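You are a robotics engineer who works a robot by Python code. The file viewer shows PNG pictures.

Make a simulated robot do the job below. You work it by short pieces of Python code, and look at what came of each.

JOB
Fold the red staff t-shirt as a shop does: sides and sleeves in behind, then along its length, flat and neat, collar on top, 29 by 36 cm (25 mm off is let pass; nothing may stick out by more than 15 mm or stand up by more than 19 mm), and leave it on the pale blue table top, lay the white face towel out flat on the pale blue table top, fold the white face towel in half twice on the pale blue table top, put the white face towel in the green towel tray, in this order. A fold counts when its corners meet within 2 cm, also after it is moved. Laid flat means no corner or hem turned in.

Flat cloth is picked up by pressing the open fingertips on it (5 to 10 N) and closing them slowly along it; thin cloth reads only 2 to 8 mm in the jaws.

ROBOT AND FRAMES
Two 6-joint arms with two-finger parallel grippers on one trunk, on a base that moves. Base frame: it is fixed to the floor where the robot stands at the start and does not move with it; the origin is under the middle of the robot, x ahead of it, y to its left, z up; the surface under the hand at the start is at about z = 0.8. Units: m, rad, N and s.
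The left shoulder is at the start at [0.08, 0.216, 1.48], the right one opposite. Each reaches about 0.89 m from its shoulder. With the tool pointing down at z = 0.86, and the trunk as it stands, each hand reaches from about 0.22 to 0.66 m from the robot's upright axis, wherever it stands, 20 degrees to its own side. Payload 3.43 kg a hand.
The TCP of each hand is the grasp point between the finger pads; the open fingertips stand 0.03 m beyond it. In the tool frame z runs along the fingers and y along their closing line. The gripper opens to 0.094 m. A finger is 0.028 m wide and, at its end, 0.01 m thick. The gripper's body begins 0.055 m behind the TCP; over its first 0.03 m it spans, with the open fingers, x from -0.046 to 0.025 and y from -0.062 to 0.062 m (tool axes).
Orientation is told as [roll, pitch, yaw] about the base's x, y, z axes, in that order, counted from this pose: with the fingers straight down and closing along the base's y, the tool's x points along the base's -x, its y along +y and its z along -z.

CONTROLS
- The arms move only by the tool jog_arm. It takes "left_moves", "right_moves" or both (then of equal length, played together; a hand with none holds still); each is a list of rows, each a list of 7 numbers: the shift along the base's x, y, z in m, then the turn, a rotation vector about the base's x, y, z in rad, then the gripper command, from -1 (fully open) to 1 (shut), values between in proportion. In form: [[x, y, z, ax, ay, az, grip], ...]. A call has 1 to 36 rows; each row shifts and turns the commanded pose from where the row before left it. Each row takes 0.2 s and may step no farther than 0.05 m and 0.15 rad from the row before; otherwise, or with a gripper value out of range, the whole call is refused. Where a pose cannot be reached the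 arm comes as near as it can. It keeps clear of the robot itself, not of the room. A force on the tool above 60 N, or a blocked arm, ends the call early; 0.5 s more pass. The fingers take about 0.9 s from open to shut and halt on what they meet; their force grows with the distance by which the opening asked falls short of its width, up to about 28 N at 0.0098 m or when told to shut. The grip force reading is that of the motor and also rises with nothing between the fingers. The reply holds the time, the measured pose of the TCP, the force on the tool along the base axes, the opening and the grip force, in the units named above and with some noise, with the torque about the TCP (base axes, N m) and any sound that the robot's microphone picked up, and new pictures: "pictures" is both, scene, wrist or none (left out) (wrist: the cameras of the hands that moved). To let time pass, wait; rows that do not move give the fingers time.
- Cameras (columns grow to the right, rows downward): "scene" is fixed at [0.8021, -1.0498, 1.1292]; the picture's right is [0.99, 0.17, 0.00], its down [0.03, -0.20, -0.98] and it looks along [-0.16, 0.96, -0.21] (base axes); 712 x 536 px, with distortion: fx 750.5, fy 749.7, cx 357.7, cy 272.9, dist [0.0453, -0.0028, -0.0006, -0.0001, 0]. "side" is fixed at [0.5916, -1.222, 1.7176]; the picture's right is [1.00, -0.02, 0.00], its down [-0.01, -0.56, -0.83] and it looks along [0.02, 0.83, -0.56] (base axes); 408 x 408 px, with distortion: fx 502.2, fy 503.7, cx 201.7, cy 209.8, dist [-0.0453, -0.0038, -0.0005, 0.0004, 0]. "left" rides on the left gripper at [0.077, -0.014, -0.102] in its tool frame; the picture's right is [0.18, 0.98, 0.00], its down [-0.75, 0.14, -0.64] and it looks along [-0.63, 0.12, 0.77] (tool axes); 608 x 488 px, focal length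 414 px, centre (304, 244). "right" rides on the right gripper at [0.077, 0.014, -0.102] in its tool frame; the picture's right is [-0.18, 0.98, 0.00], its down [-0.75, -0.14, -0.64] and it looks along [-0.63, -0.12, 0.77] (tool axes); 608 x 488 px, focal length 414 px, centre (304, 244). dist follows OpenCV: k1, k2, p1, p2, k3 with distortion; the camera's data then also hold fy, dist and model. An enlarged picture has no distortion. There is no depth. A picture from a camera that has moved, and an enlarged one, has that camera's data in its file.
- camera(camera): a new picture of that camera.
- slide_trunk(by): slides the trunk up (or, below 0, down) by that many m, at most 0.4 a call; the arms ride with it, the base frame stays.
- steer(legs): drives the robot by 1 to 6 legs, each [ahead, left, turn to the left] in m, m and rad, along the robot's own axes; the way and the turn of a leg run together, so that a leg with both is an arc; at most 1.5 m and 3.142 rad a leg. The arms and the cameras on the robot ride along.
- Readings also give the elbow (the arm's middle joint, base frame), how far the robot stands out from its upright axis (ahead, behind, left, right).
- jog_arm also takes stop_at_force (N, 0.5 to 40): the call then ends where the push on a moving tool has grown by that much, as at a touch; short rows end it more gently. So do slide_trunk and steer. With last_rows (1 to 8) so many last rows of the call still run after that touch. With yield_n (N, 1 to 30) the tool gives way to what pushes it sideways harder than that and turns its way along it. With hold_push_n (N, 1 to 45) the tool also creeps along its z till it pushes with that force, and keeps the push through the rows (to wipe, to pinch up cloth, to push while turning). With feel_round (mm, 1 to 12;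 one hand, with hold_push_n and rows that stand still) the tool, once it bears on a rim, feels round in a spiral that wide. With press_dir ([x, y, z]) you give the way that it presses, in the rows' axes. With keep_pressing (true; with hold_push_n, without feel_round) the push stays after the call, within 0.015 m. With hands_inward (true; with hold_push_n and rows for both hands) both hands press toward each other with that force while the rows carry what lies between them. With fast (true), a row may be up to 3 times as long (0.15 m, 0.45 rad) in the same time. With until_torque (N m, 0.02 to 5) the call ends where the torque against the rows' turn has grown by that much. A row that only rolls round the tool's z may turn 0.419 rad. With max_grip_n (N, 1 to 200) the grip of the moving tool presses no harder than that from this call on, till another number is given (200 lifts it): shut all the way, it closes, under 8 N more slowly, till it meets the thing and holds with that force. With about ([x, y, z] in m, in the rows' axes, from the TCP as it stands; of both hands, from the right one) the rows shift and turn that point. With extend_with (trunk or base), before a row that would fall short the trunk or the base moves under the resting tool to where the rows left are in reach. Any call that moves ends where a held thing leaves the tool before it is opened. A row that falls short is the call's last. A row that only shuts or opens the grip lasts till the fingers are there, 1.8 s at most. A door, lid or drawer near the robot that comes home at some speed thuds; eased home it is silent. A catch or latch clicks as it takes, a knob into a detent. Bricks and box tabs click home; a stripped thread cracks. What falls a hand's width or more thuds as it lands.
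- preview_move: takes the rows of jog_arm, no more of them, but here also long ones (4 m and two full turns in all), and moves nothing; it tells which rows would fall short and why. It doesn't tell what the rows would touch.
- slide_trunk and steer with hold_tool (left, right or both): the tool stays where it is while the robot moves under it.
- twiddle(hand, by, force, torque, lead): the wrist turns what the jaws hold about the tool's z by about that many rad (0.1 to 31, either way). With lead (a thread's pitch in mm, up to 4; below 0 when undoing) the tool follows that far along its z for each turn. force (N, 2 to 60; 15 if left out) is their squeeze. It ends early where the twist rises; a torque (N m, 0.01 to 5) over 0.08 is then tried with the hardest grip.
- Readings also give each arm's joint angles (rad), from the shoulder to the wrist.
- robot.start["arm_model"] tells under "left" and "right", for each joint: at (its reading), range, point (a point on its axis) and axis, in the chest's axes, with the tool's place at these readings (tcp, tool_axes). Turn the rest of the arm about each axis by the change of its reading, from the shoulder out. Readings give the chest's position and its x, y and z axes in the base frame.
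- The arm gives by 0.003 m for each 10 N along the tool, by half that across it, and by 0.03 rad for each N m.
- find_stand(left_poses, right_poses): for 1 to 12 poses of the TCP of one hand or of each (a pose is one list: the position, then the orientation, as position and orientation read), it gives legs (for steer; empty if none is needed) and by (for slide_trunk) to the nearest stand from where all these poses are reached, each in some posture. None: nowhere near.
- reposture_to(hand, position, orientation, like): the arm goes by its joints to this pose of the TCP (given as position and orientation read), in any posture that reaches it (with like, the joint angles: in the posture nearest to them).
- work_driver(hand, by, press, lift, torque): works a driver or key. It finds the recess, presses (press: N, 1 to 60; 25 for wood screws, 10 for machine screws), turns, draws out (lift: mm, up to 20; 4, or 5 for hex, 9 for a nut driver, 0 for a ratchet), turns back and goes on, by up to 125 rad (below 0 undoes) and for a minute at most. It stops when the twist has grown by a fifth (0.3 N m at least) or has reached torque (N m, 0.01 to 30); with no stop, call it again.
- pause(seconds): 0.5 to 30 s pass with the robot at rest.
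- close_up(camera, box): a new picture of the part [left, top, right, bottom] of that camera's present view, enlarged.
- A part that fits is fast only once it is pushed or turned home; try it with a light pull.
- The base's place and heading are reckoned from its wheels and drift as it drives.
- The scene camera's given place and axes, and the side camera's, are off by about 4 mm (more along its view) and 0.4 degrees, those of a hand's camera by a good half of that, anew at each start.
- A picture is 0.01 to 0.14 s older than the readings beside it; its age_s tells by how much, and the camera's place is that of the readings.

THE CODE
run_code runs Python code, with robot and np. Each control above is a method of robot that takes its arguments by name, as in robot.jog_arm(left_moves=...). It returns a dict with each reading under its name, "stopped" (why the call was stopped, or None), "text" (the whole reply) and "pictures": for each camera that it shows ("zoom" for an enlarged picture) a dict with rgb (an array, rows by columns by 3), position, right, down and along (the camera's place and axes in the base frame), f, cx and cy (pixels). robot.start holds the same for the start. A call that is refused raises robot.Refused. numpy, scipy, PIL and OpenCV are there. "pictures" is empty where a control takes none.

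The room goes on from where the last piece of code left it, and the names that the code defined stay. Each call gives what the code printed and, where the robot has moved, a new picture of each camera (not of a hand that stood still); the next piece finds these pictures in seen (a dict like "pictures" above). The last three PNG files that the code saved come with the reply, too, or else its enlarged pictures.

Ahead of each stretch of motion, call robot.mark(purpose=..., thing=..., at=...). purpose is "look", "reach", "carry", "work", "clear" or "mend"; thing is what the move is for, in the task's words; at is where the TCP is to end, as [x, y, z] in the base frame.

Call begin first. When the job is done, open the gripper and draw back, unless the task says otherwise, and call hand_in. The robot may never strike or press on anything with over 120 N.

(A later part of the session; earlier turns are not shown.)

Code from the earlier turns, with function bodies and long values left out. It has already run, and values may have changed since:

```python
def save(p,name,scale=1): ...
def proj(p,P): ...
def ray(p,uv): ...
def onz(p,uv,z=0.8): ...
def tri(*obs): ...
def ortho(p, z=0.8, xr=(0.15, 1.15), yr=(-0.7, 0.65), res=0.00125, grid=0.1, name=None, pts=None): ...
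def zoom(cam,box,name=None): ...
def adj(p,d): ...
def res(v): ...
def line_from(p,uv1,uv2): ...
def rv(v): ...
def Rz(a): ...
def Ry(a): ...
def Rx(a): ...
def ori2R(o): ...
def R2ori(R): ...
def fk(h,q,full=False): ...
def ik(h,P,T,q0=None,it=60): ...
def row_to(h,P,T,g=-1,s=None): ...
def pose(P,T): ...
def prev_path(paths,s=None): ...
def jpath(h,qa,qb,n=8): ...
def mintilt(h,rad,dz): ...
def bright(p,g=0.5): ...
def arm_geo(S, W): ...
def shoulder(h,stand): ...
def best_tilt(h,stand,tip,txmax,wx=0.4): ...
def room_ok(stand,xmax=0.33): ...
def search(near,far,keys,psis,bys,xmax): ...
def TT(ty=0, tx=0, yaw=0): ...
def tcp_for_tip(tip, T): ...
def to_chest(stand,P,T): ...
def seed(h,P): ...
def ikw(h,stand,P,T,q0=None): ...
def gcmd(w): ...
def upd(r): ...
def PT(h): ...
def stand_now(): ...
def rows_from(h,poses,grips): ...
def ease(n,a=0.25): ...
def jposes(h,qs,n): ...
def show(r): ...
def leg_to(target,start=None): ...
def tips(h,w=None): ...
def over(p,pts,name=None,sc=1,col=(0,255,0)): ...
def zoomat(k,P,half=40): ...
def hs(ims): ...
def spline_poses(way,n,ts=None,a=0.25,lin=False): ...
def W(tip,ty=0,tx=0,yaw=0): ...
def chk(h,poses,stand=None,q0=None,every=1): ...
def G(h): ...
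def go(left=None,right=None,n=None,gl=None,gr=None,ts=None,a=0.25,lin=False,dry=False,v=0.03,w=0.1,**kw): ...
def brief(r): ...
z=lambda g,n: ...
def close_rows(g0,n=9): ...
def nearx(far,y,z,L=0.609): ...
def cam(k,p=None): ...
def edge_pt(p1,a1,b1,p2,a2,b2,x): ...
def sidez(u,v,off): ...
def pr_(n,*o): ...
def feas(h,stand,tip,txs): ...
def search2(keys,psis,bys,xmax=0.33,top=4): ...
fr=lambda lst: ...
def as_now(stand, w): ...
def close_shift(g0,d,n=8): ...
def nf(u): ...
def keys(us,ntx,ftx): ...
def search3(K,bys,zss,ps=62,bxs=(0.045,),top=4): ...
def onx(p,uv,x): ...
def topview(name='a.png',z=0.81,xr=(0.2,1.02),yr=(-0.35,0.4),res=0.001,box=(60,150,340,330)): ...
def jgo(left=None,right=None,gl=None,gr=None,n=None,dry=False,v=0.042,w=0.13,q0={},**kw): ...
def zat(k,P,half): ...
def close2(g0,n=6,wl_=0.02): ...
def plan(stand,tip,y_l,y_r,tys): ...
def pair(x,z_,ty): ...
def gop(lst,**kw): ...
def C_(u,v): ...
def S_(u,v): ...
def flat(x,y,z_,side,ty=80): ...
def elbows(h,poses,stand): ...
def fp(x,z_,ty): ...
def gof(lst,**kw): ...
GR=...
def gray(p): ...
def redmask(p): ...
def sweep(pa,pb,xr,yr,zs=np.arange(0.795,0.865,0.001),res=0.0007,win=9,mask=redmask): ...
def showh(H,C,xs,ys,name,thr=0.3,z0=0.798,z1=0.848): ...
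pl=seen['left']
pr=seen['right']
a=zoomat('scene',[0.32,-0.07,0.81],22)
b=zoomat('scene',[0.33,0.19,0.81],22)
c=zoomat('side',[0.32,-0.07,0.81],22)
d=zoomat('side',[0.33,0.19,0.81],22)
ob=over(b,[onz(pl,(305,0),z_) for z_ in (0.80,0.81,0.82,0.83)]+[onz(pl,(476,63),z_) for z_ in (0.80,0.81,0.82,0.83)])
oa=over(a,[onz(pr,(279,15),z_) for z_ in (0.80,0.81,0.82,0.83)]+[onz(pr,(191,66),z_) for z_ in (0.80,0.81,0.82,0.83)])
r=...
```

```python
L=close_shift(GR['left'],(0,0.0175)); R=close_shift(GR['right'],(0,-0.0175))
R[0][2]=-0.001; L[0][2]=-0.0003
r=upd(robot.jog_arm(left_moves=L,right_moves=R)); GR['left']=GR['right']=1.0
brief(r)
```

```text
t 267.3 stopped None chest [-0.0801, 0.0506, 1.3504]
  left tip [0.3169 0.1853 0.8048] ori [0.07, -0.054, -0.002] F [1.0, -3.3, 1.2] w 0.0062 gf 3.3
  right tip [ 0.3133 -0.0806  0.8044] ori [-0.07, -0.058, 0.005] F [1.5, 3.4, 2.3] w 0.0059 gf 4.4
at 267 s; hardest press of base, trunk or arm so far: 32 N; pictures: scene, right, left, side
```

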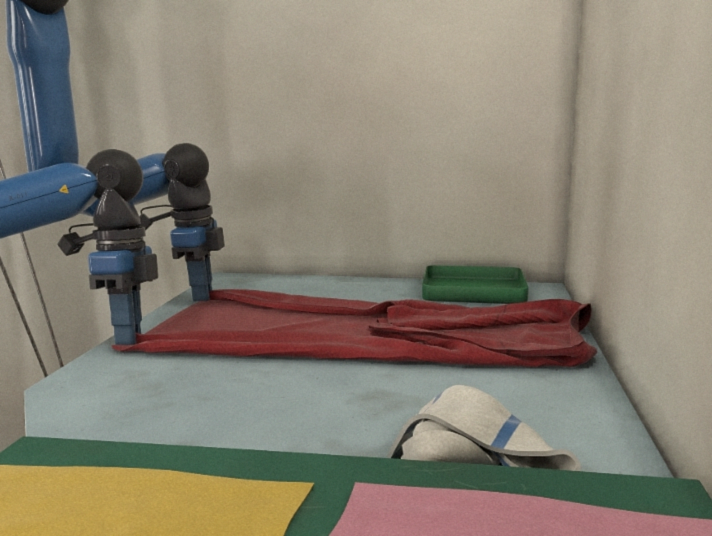

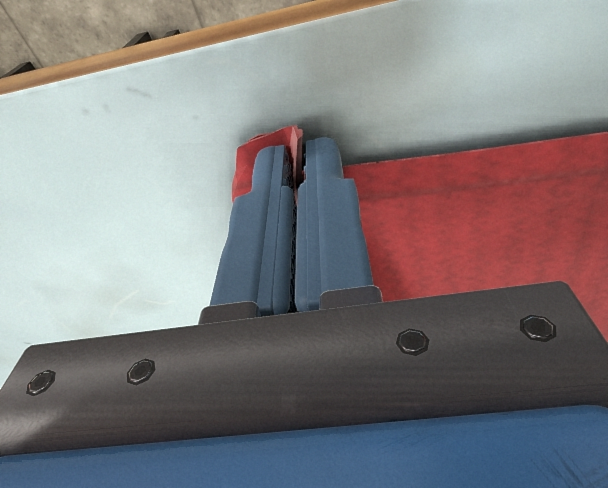

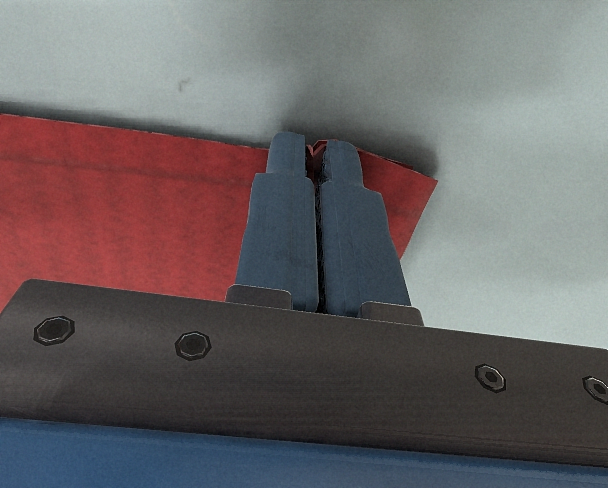

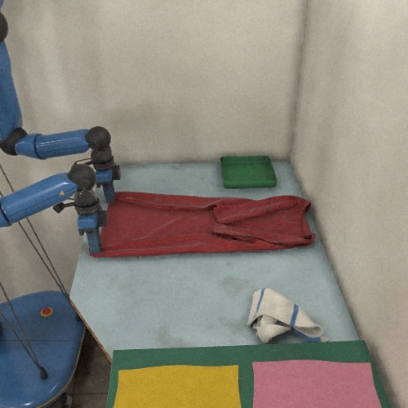

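```python
robot.mark(purpose='work',thing='fold the sides of the red staff t-shirt in',at=[0.285,0.152,0.842])
r=go(left=[W((0.313,0.178,0.822),4,3,0),W((0.302,0.160,0.824),6,0,0),W((0.285,0.153,0.816),8,0,0)],right=[W((0.312,-0.062,0.824),4,-3,0),W((0.302,-0.010,0.826),6,0,0),W((0.285,0.011,0.816),8,0,0)],n=12)
brief(r)
topview('a.png',box=(60,150,340,330))
```

```text
t 270.0 stopped None chest [-0.0798, 0.0504, 1.3504]
  left tip [0.285  0.153  0.8155] ori [0.0, -0.136, 0.003] F [3.3, -0.7, 0.4] w 0.0062 gf 3.7
  right tip [0.2851 0.0109 0.8151] ori [0.003, -0.136, -0.002] F [3.6, -0.3, -0.2] w 0.0035 gf 27.5
at 270 s; hardest press of base, trunk or arm so far: 32 N; pictures: scene, right, left, side, a.png
```

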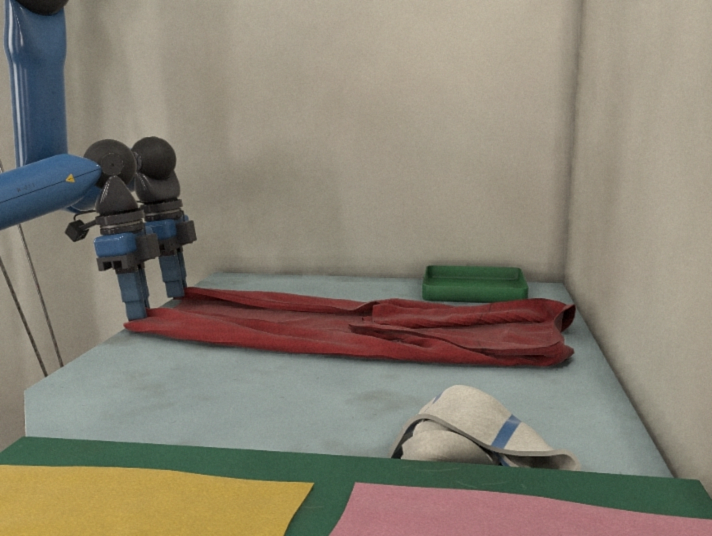

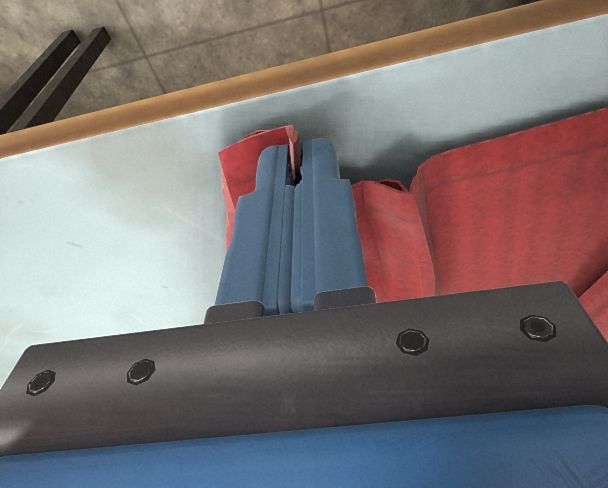

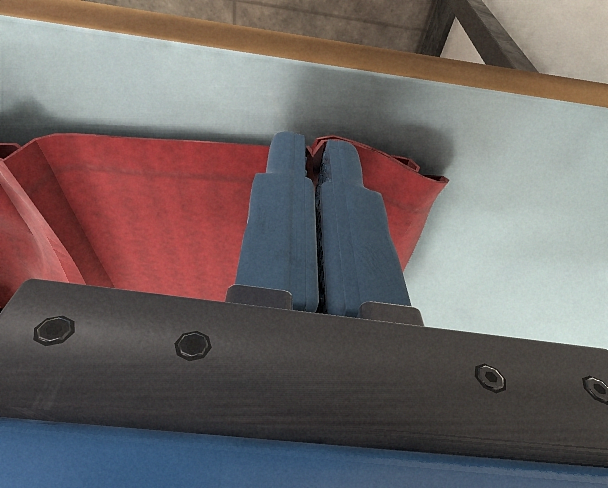

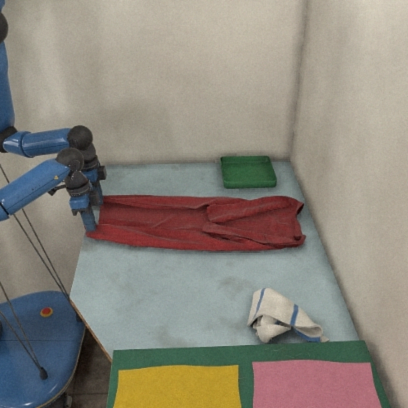

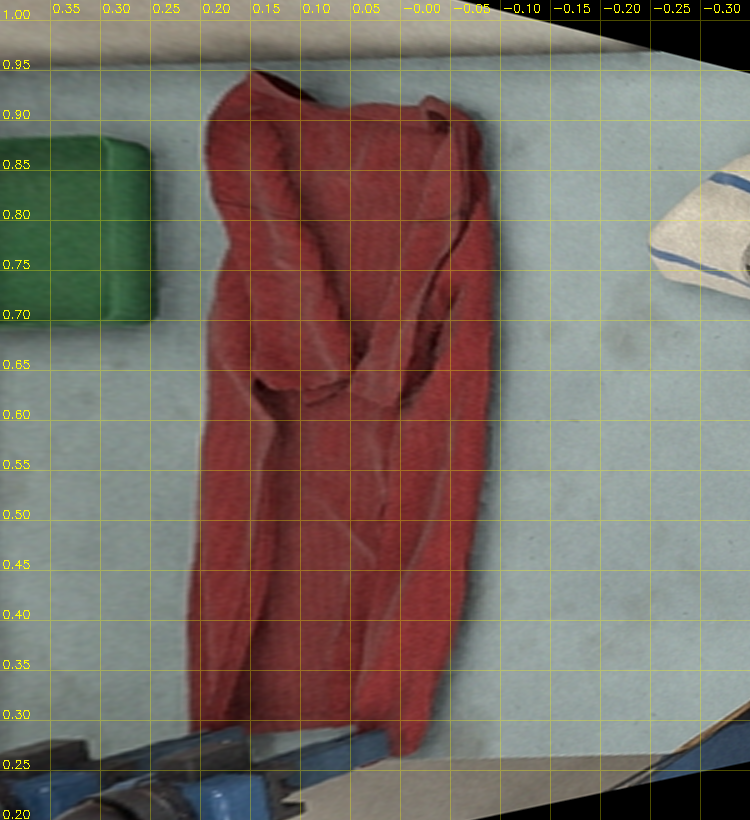

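```python
pl=seen['left']; pr=seen['right']
a=zoomat('scene',[0.40,0.06,0.81],60); c=zoomat('side',[0.40,0.06,0.81],55)
save(hs([bright(a,0.7),bright(c,0.7)]),'z1.png')
save(hs([ortho(pl,z=0.806,xr=(0.24,0.44),yr=(0.0,0.28),res=0.0005,grid=0.02),ortho(pr,z=0.806,xr=(0.24,0.44),yr=(-0.1,0.18),res=0.0005,grid=0.02)]),'z2.png')
save(hs([zoom('left',[250,90,480,270])['rgb'],zoom('right',[200,90,460,290])['rgb']]),'z3.png')
```

```text
at 270 s; hardest press of base, trunk or arm so far: 32 N; pictures: z1.png, z2.png, z3.png
```

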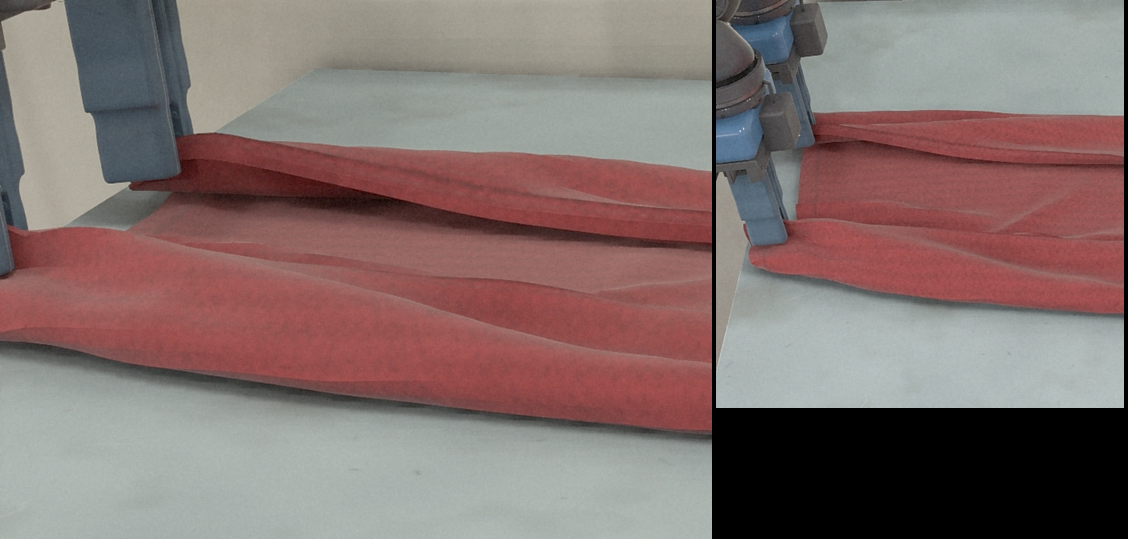

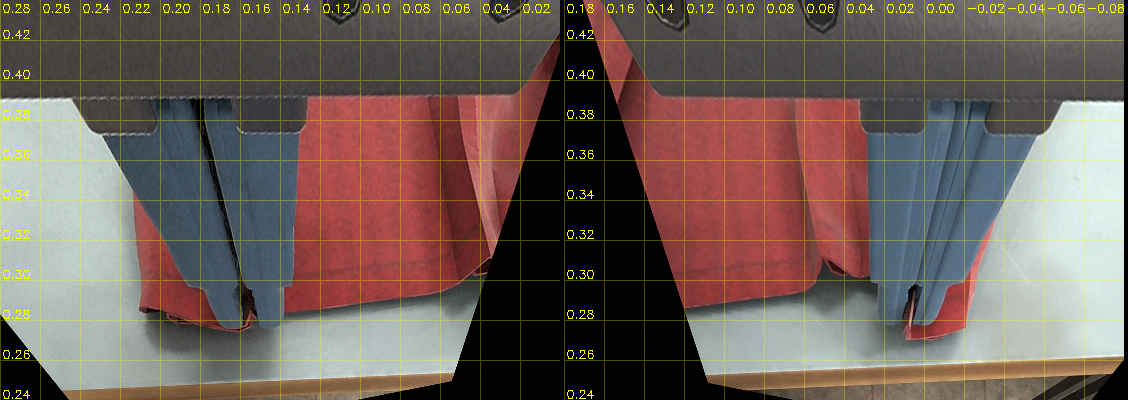

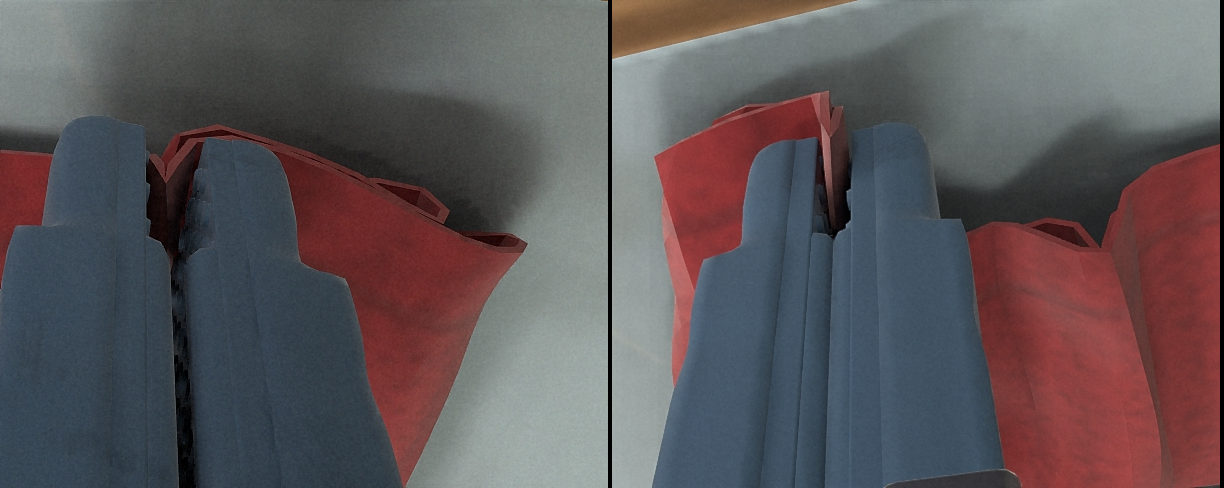

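```python
robot.mark(purpose='mend',thing='right side flap of the red staff t-shirt',at=[0.297,0.008,0.845])
r=go(right=[W((0.292,-0.04,0.845),10,0,0),W((0.302,-0.10,0.862),12,-8,0),W((0.305,-0.122,0.868),12,-10,0)],n=9)
brief(r)
pr=seen['right']
```

```text
t 272.3 stopped None chest [-0.0799, 0.0503, 1.3504]
  left tip [0.2851 0.153  0.8157] ori [0.0, -0.136, 0.003] F [2.8, -1.0, 0.6] w 0.0062 gf 3.2
  right tip [ 0.3053 -0.1224  0.8677] ori [-0.178, -0.206, 0.038] F [0.5, 1.4, -3.4] w 0.0035 gf 27.8
at 273 s; hardest press of base, trunk or arm so far: 32 N; pictures: scene, right, side
```

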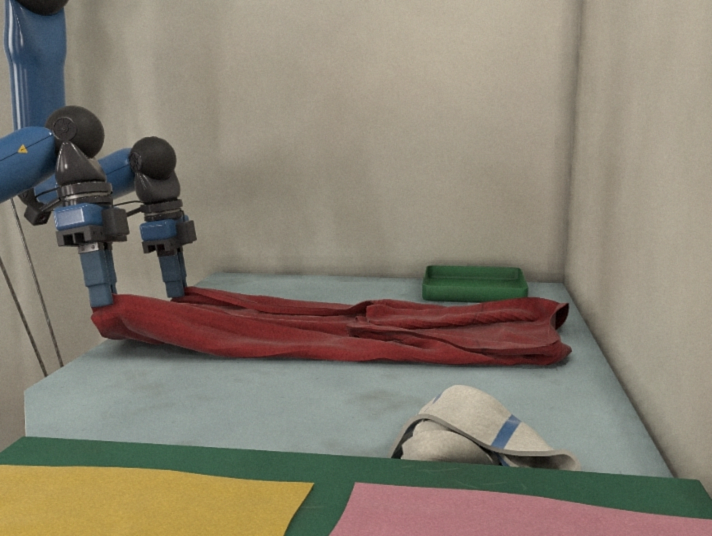

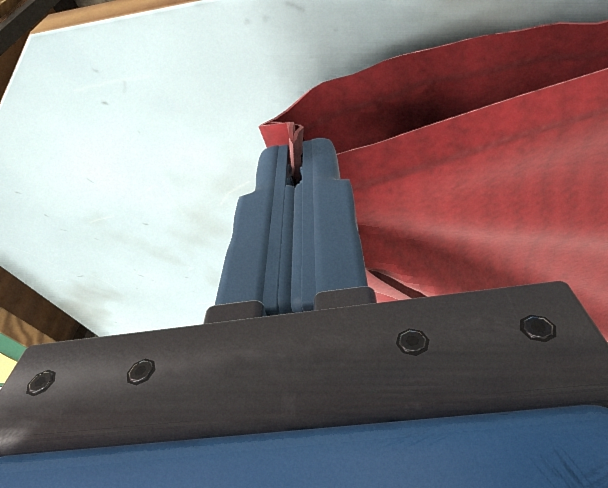

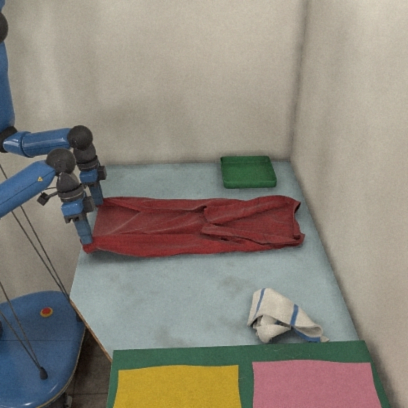

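```python
a=zoomat('scene',[0.42,0.0,0.82],70); c=zoomat('side',[0.42,0.03,0.81],60)
save(hs([bright(a,0.7),bright(c,0.7)]),'z1.png')
pl=robot.camera(camera='left')['pictures']['left']
save(hs([pl['rgb'],bright(zoom('right',[240,0,608,300]),0.7)]),'z2.png')
topview('a.png');
```

```text
at 273 s; hardest press of base, trunk or arm so far: 32 N; pictures: z1.png, z2.png, a.png
```

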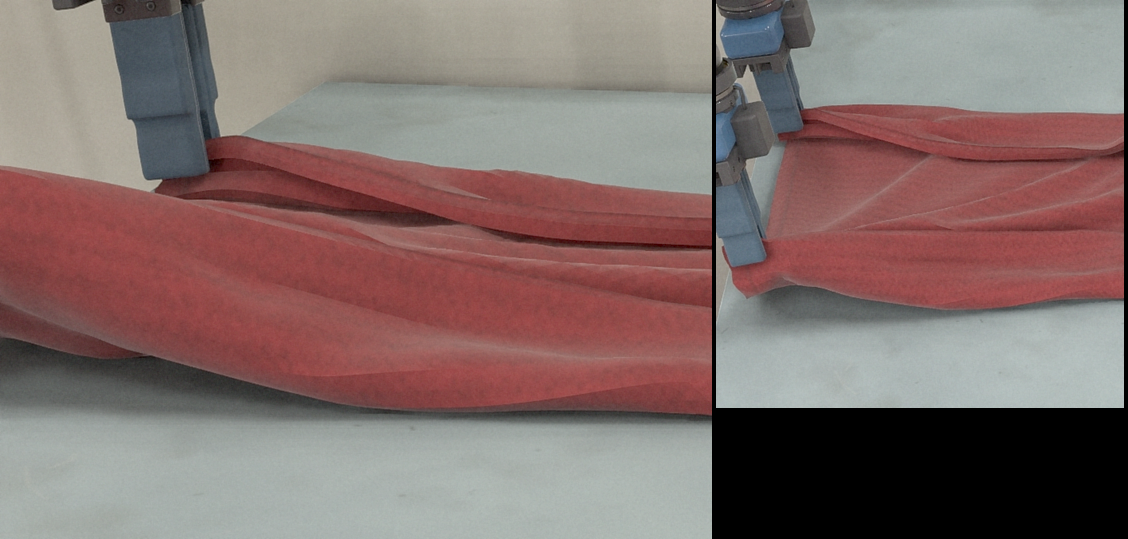

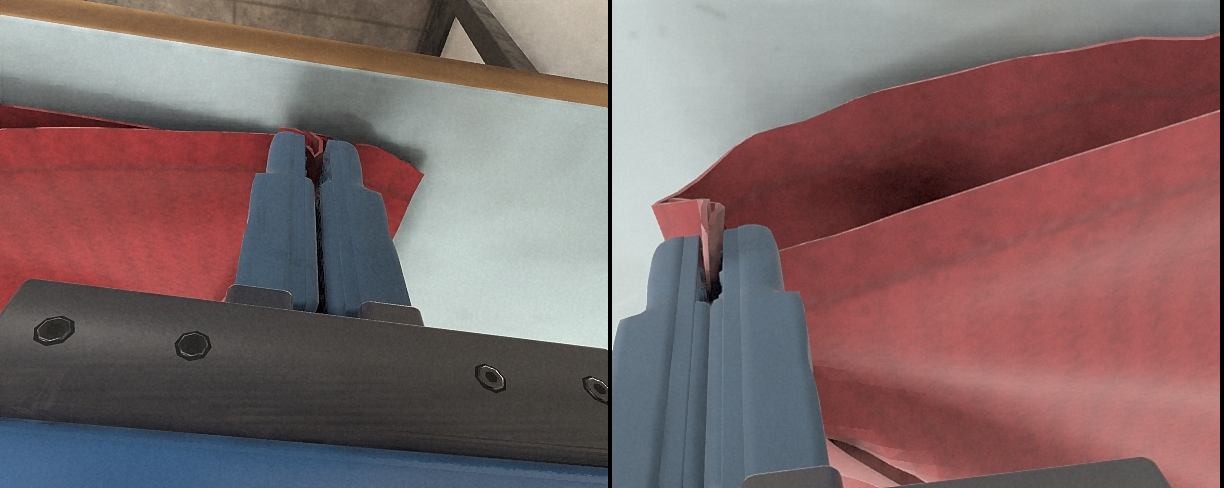

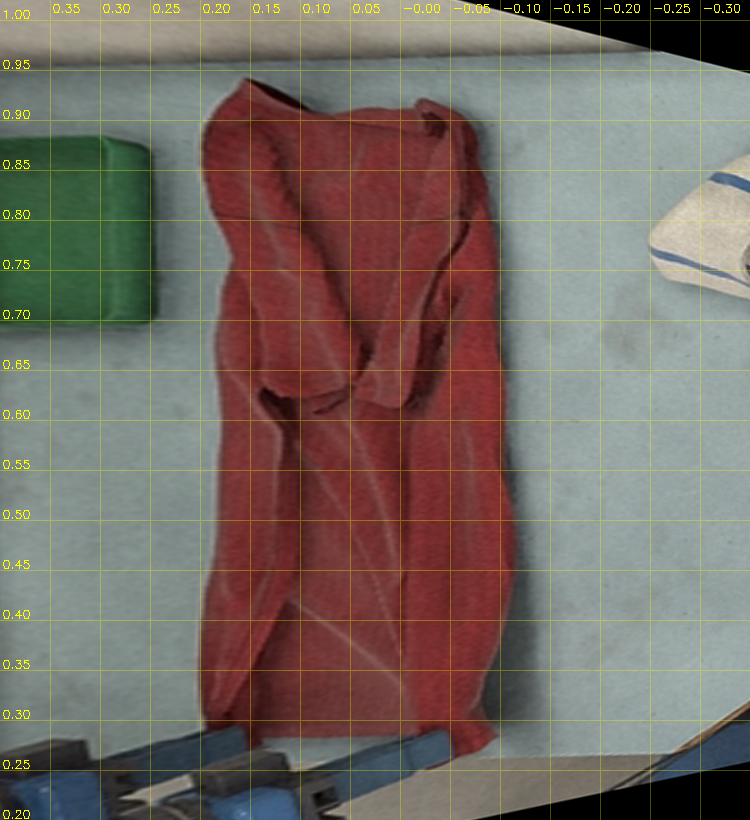

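```python
save(hs([bright(zoom('left',[250,100,375,200]),0.7),bright(zoom('right',[245,100,370,200]),0.7)]),'z1.png')
a=zoomat('scene',[0.30,-0.11,0.85],36); c=zoomat('side',[0.30,-0.11,0.85],25); d=zoomat('side',[0.30,0.16,0.81],20)
save(hs([bright(a,0.7),bright(c,0.7),bright(d,0.7)]),'z2.png')
```

```text
at 273 s; hardest press of base, trunk or arm so far: 32 N; pictures: z1.png, z2.png
```

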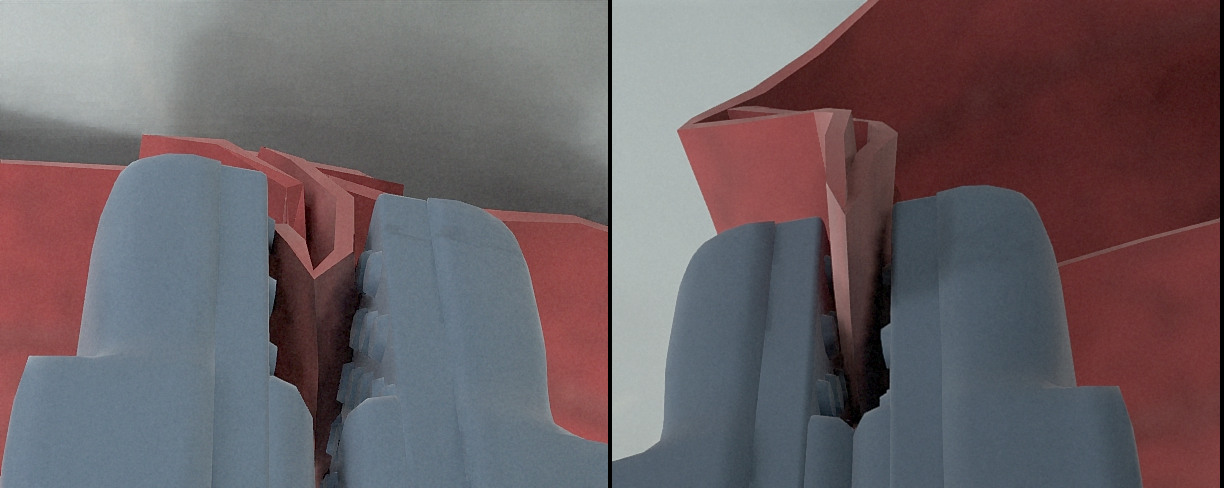

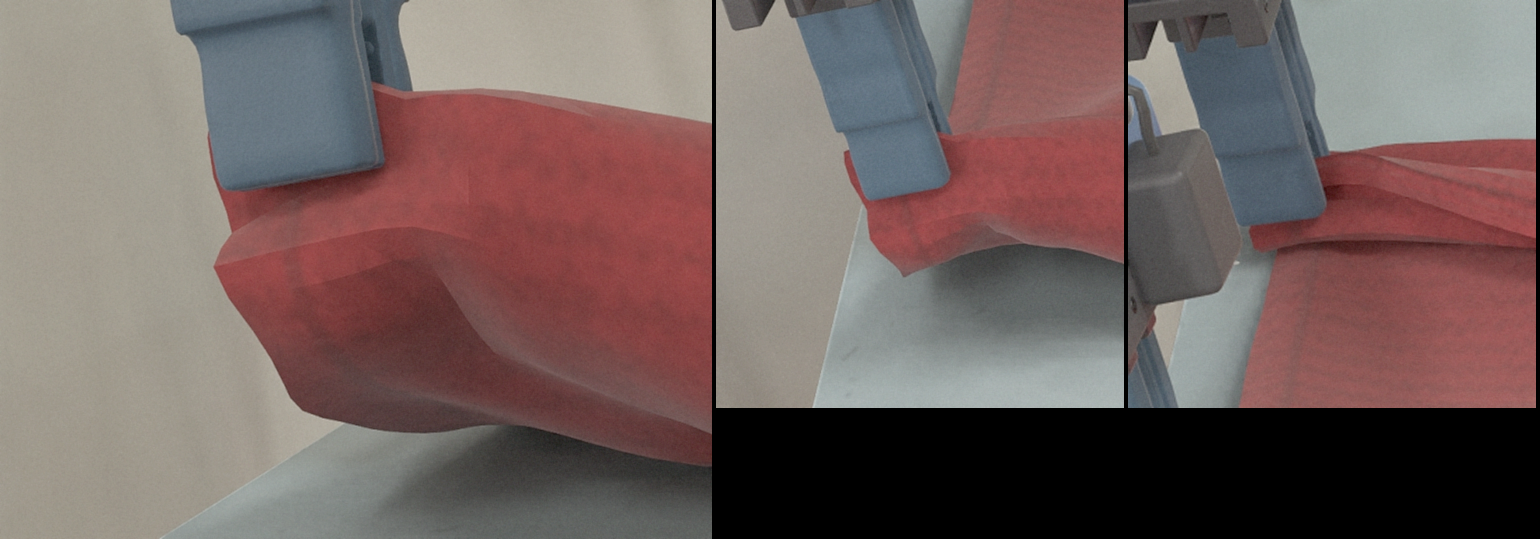

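```python
r=go(right=[W((0.303,-0.122,0.84),8,-4,0),W((0.300,-0.120,0.811),5,0,0)],n=6)
r=upd(robot.jog_arm(right_moves=z(gcmd(0.024),2))); GR['right']=gcmd(0.024)
brief(r)
a=zoomat('scene',[0.32,-0.11,0.82],36); c=zoomat('side',[0.36,0.0,0.81],50)
save(hs([bright(zoom('right',[215,80,400,228]),0.7),bright(a,0.7),bright(c,0.7)]),'z2.png')
```

```text
t 275.5 stopped None chest [-0.0799, 0.0503, 1.3504]
  left tip [0.2852 0.1529 0.8157] ori [0.0, -0.136, 0.003] F [3.0, -0.9, 0.2] w 0.0062 gf 4.0
  right tip [ 0.2993 -0.1197  0.8107] ori [-0.004, -0.086, 0.0] F [1.2, 0.7, -0.3] w 0.0235 gf 0.0
at 276 s; hardest press of base, trunk or arm so far: 32 N; pictures: scene, right, side, z2.png
```

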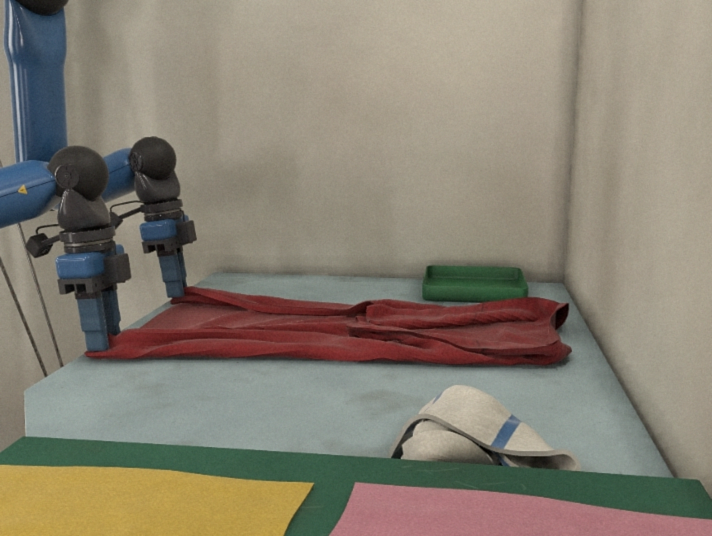

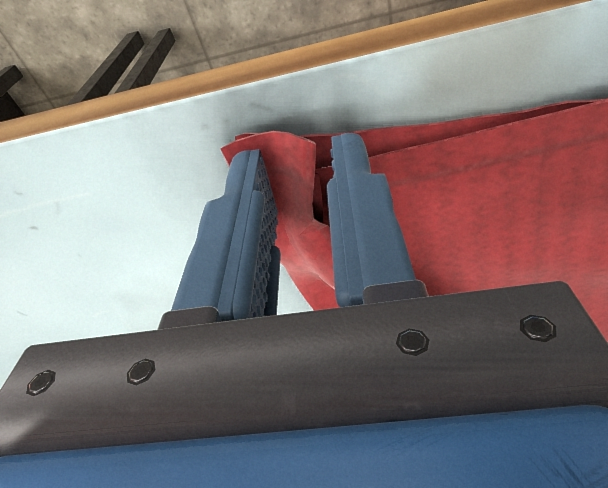

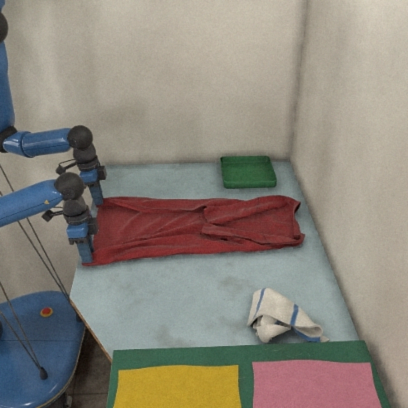

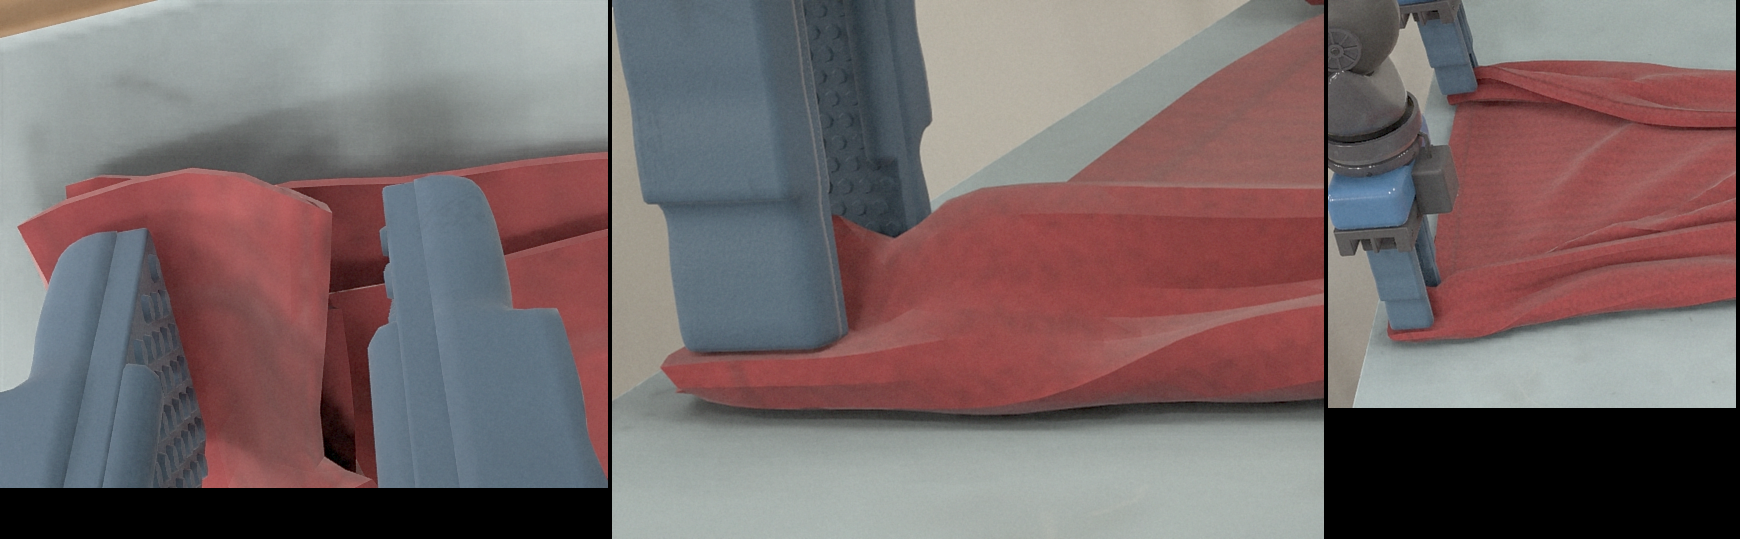

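```python
r=upd(robot.jog_arm(right_moves=[[0.002,-0.002,0.0045,0,0,0,GR['right']],[0,-0.002,0,0,0,0,gcmd(0.012)],[0,0,0,0,0,0,1.0],[0,0,0,0,0,0,1.0]])); GR['right']=1.0
brief(r)
if r['right_gripper_width']>0.002:
    r=go(right=[W((0.303,-0.122,0.85),8,-3,0),W((0.305,-0.095,0.882),12,0,0)],n=7)
    brief(r)
a=zoomat('scene',[0.36,-0.09,0.84],60); c=zoomat('side',[0.40,0.03,0.81],60)
save(hs([bright(a,0.7),bright(c,0.7)]),'z2.png')
```

```text
t 281.5 stopped None chest [-0.0799, 0.0503, 1.3504]
  left tip [0.2852 0.153  0.8157] ori [0.0, -0.136, 0.003] F [3.0, -1.0, 0.3] w 0.0062 gf 3.4
  right tip [ 0.3014 -0.1244  0.8155] ori [-0.004, -0.086, 0.0] F [-0.4, 2.9, -1.0] w 0.0046 gf 4.0
t 283.4 stopped None chest [-0.0799, 0.0502, 1.3504]
  left tip [0.2852 0.1529 0.8157] ori [0.0, -0.136, 0.003] F [3.0, -0.9, 0.3] w 0.0062 gf 4.1
  right tip [ 0.3052 -0.0945  0.882 ] ori [0.0, -0.204, 0.003] F [0.6, -2.2, -1.3] w 0.0043 gf 3.7
at 283 s; hardest press of base, trunk or arm so far: 32 N; pictures: scene, right, side, z2.png
```

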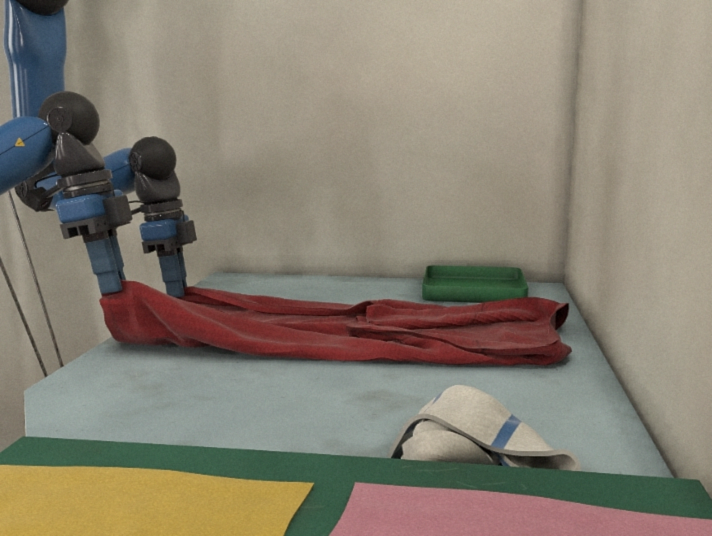

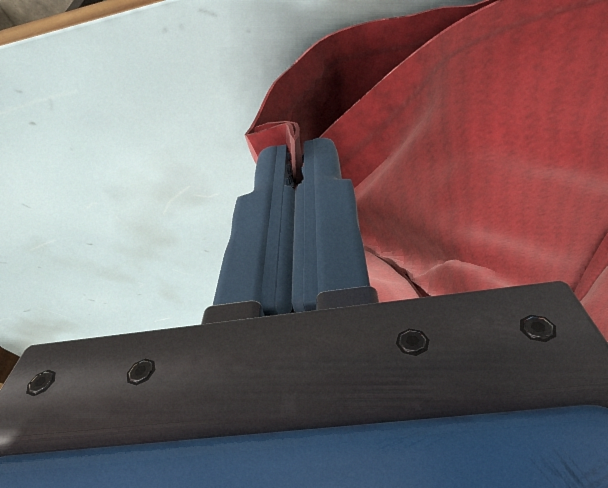

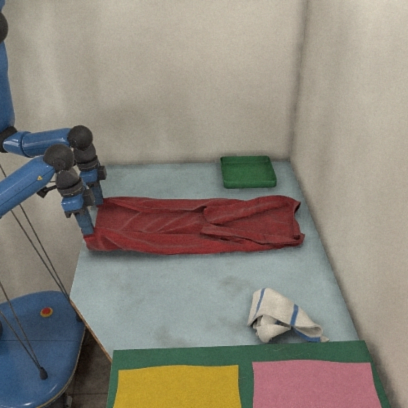

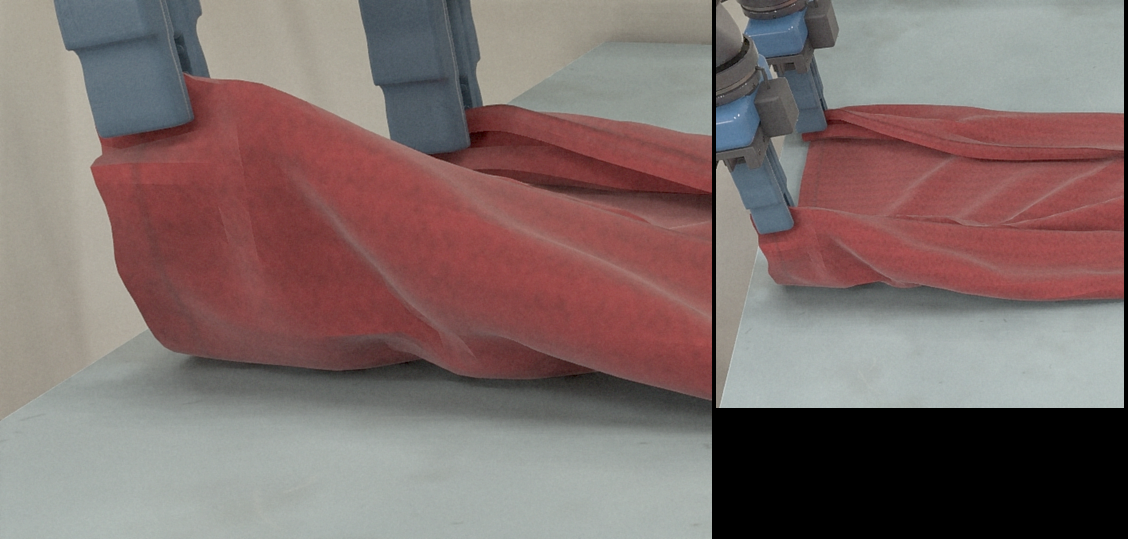

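```python
pl=robot.camera(camera='left')['pictures']['left']
save(hs([bright(zoom('right',[235,90,360,190]),0.6),bright(zoom('right',[230,0,608,303]),0.7),pl['rgb']]),'z1.png')
```

```text
at 283 s; hardest press of base, trunk or arm so far: 32 N; pictures: z1.png
```

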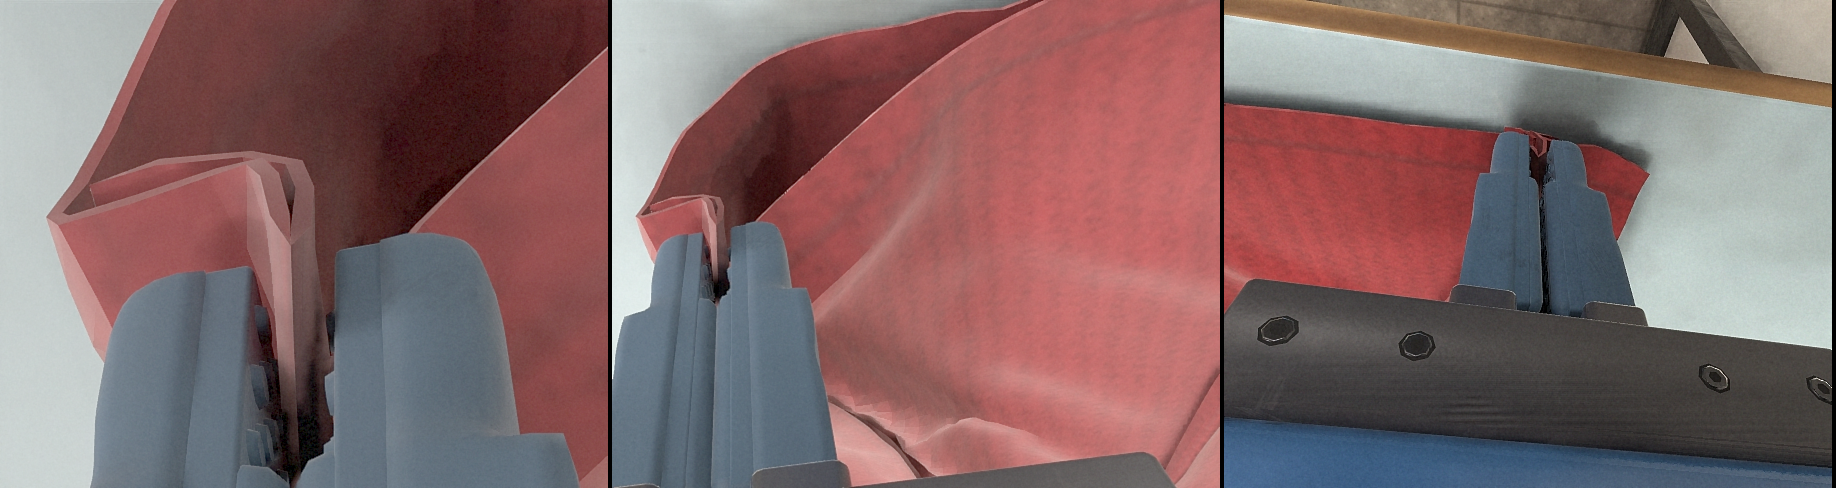

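```python
robot.mark(purpose='work',thing='fold the sides of the red staff t-shirt in',at=[0.297,0.022,0.845])
r=upd(robot.jog_arm(left_moves=z(gcmd(0.028),1))); GR['left']=gcmd(0.028)
r=go(left=[W((0.289,0.140,0.8155),4,0,0),W((0.292,0.130,0.8065),2,0,0)],n=5); brief(r)
r=go(left=[W((0.30,0.14,0.84),8,0,0),W((0.33,0.20,0.865),14,0,0),W((0.36,0.225,0.87),16,0,0)],right=[W((0.305,-0.055,0.893),14,-8,0),W((0.302,-0.005,0.868),12,-18,0),W((0.297,0.020,0.819),6,-25,0)],n=12); brief(r)
a=zoomat('scene',[0.42,0.03,0.82],70); c=zoomat('side',[0.42,0.05,0.81],60)
save(hs([bright(a,0.7),bright(c,0.7)]),'z2.png')
```

```text
t 286.0 stopped None chest [-0.0798, 0.0503, 1.3504]
  left tip [0.2921 0.13   0.8067] ori [0.0, -0.037, -0.003] F [0.9, 1.6, 2.1] w 0.0281 gf 0.5
  right tip [ 0.305  -0.0947  0.882 ] ori [0.0, -0.203, 0.003] F [0.6, -2.1, -1.4] w 0.0043 gf 3.9
n 12 right hand would fall short: row 8 (row 8: joint 5 at its end (1 is at the shoulder); short by 0.008 m and 0.035 rad; no clear posture reaches the last pose from here; it does with the base 0.0 m ahead and 0.1 to the left; it does with the tool turned by [0.524, 0.017, 0.052] rad about the base axes; with extend_with the robot looks for a place from which the rows are in reach)
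not moved
at 286 s; hardest press of base, trunk or arm so far: 32 N; pictures: scene, left, side, z2.png
```

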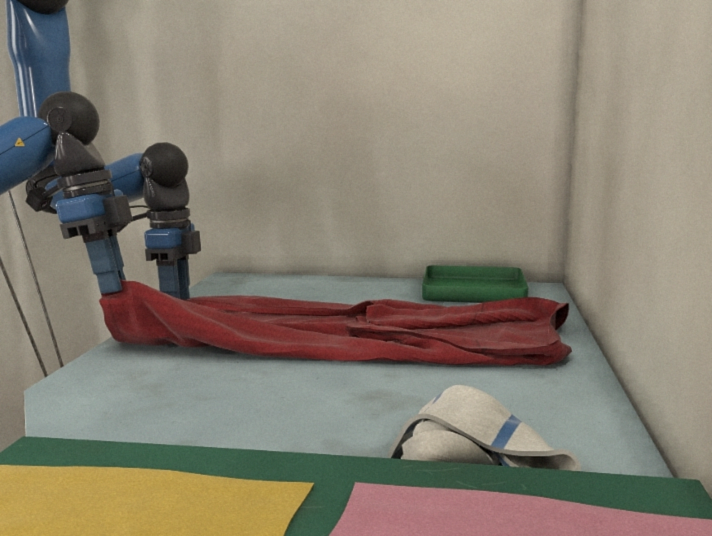

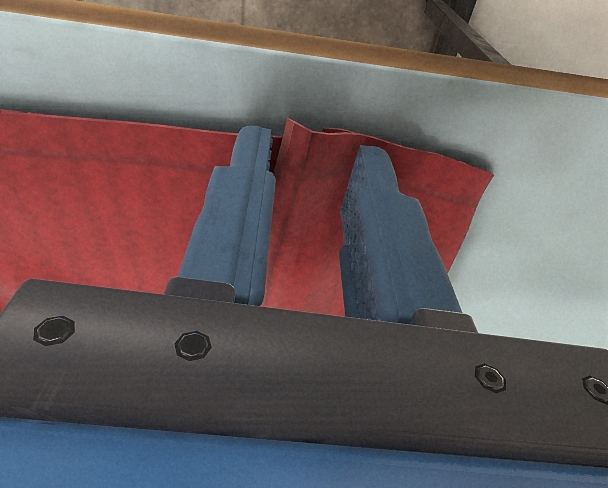

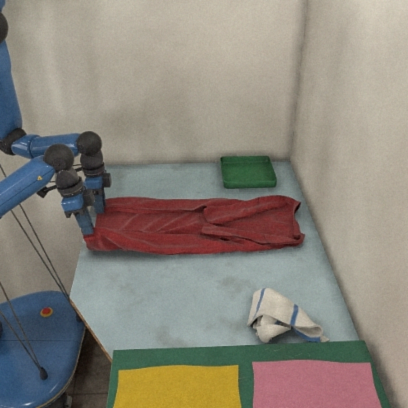

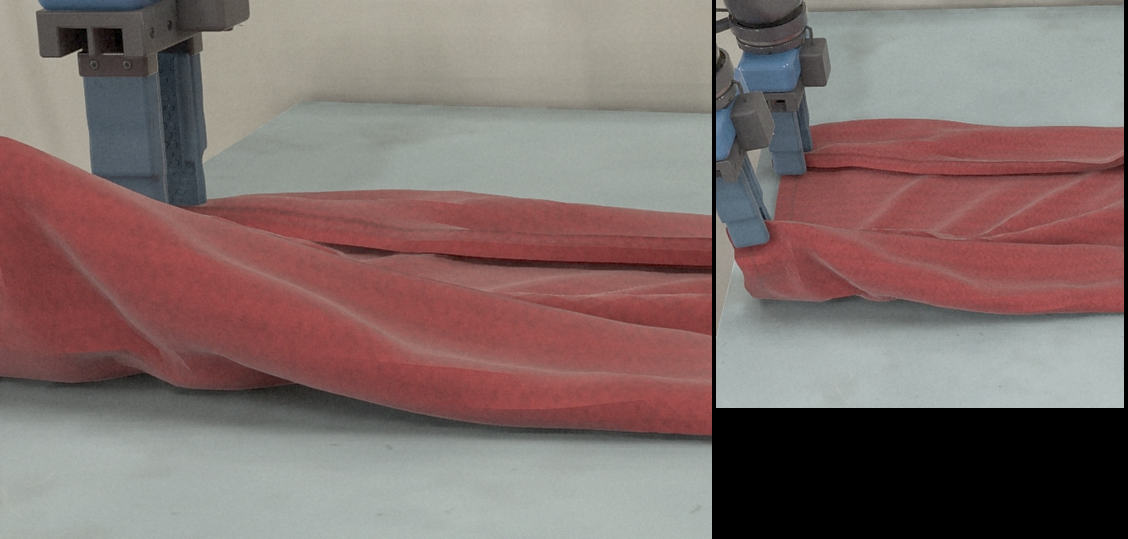

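```python
r=go(left=[W((0.30,0.14,0.84),10,0,0),W((0.33,0.195,0.862),16,0,0),W((0.35,0.205,0.866),16,0,0)],right=[W((0.305,-0.055,0.893),18,0,0),W((0.302,-0.005,0.868),18,0,0),W((0.296,0.022,0.817),10,-3,0)],n=12); brief(r)
a=zoomat('scene',[0.42,0.03,0.82],70); c=zoomat('side',[0.42,0.05,0.81],60)
save(hs([bright(a,0.7),bright(c,0.7)]),'z2.png')
```

```text
t 288.8 stopped None chest [-0.0798, 0.0503, 1.3504]
  left tip [0.35   0.2053 0.8659] ori [0.002, -0.278, 0.003] F [-0.1, -0.7, -1.0] w 0.0281 gf 0.0
  right tip [0.2961 0.0222 0.8168] ori [-0.051, -0.18, 0.007] F [-0.5, 1.0, 0.0] w 0.0046 gf 4.6
at 290 s; hardest press of base, trunk or arm so far: 32 N; pictures: scene, right, left, side, z2.png
```

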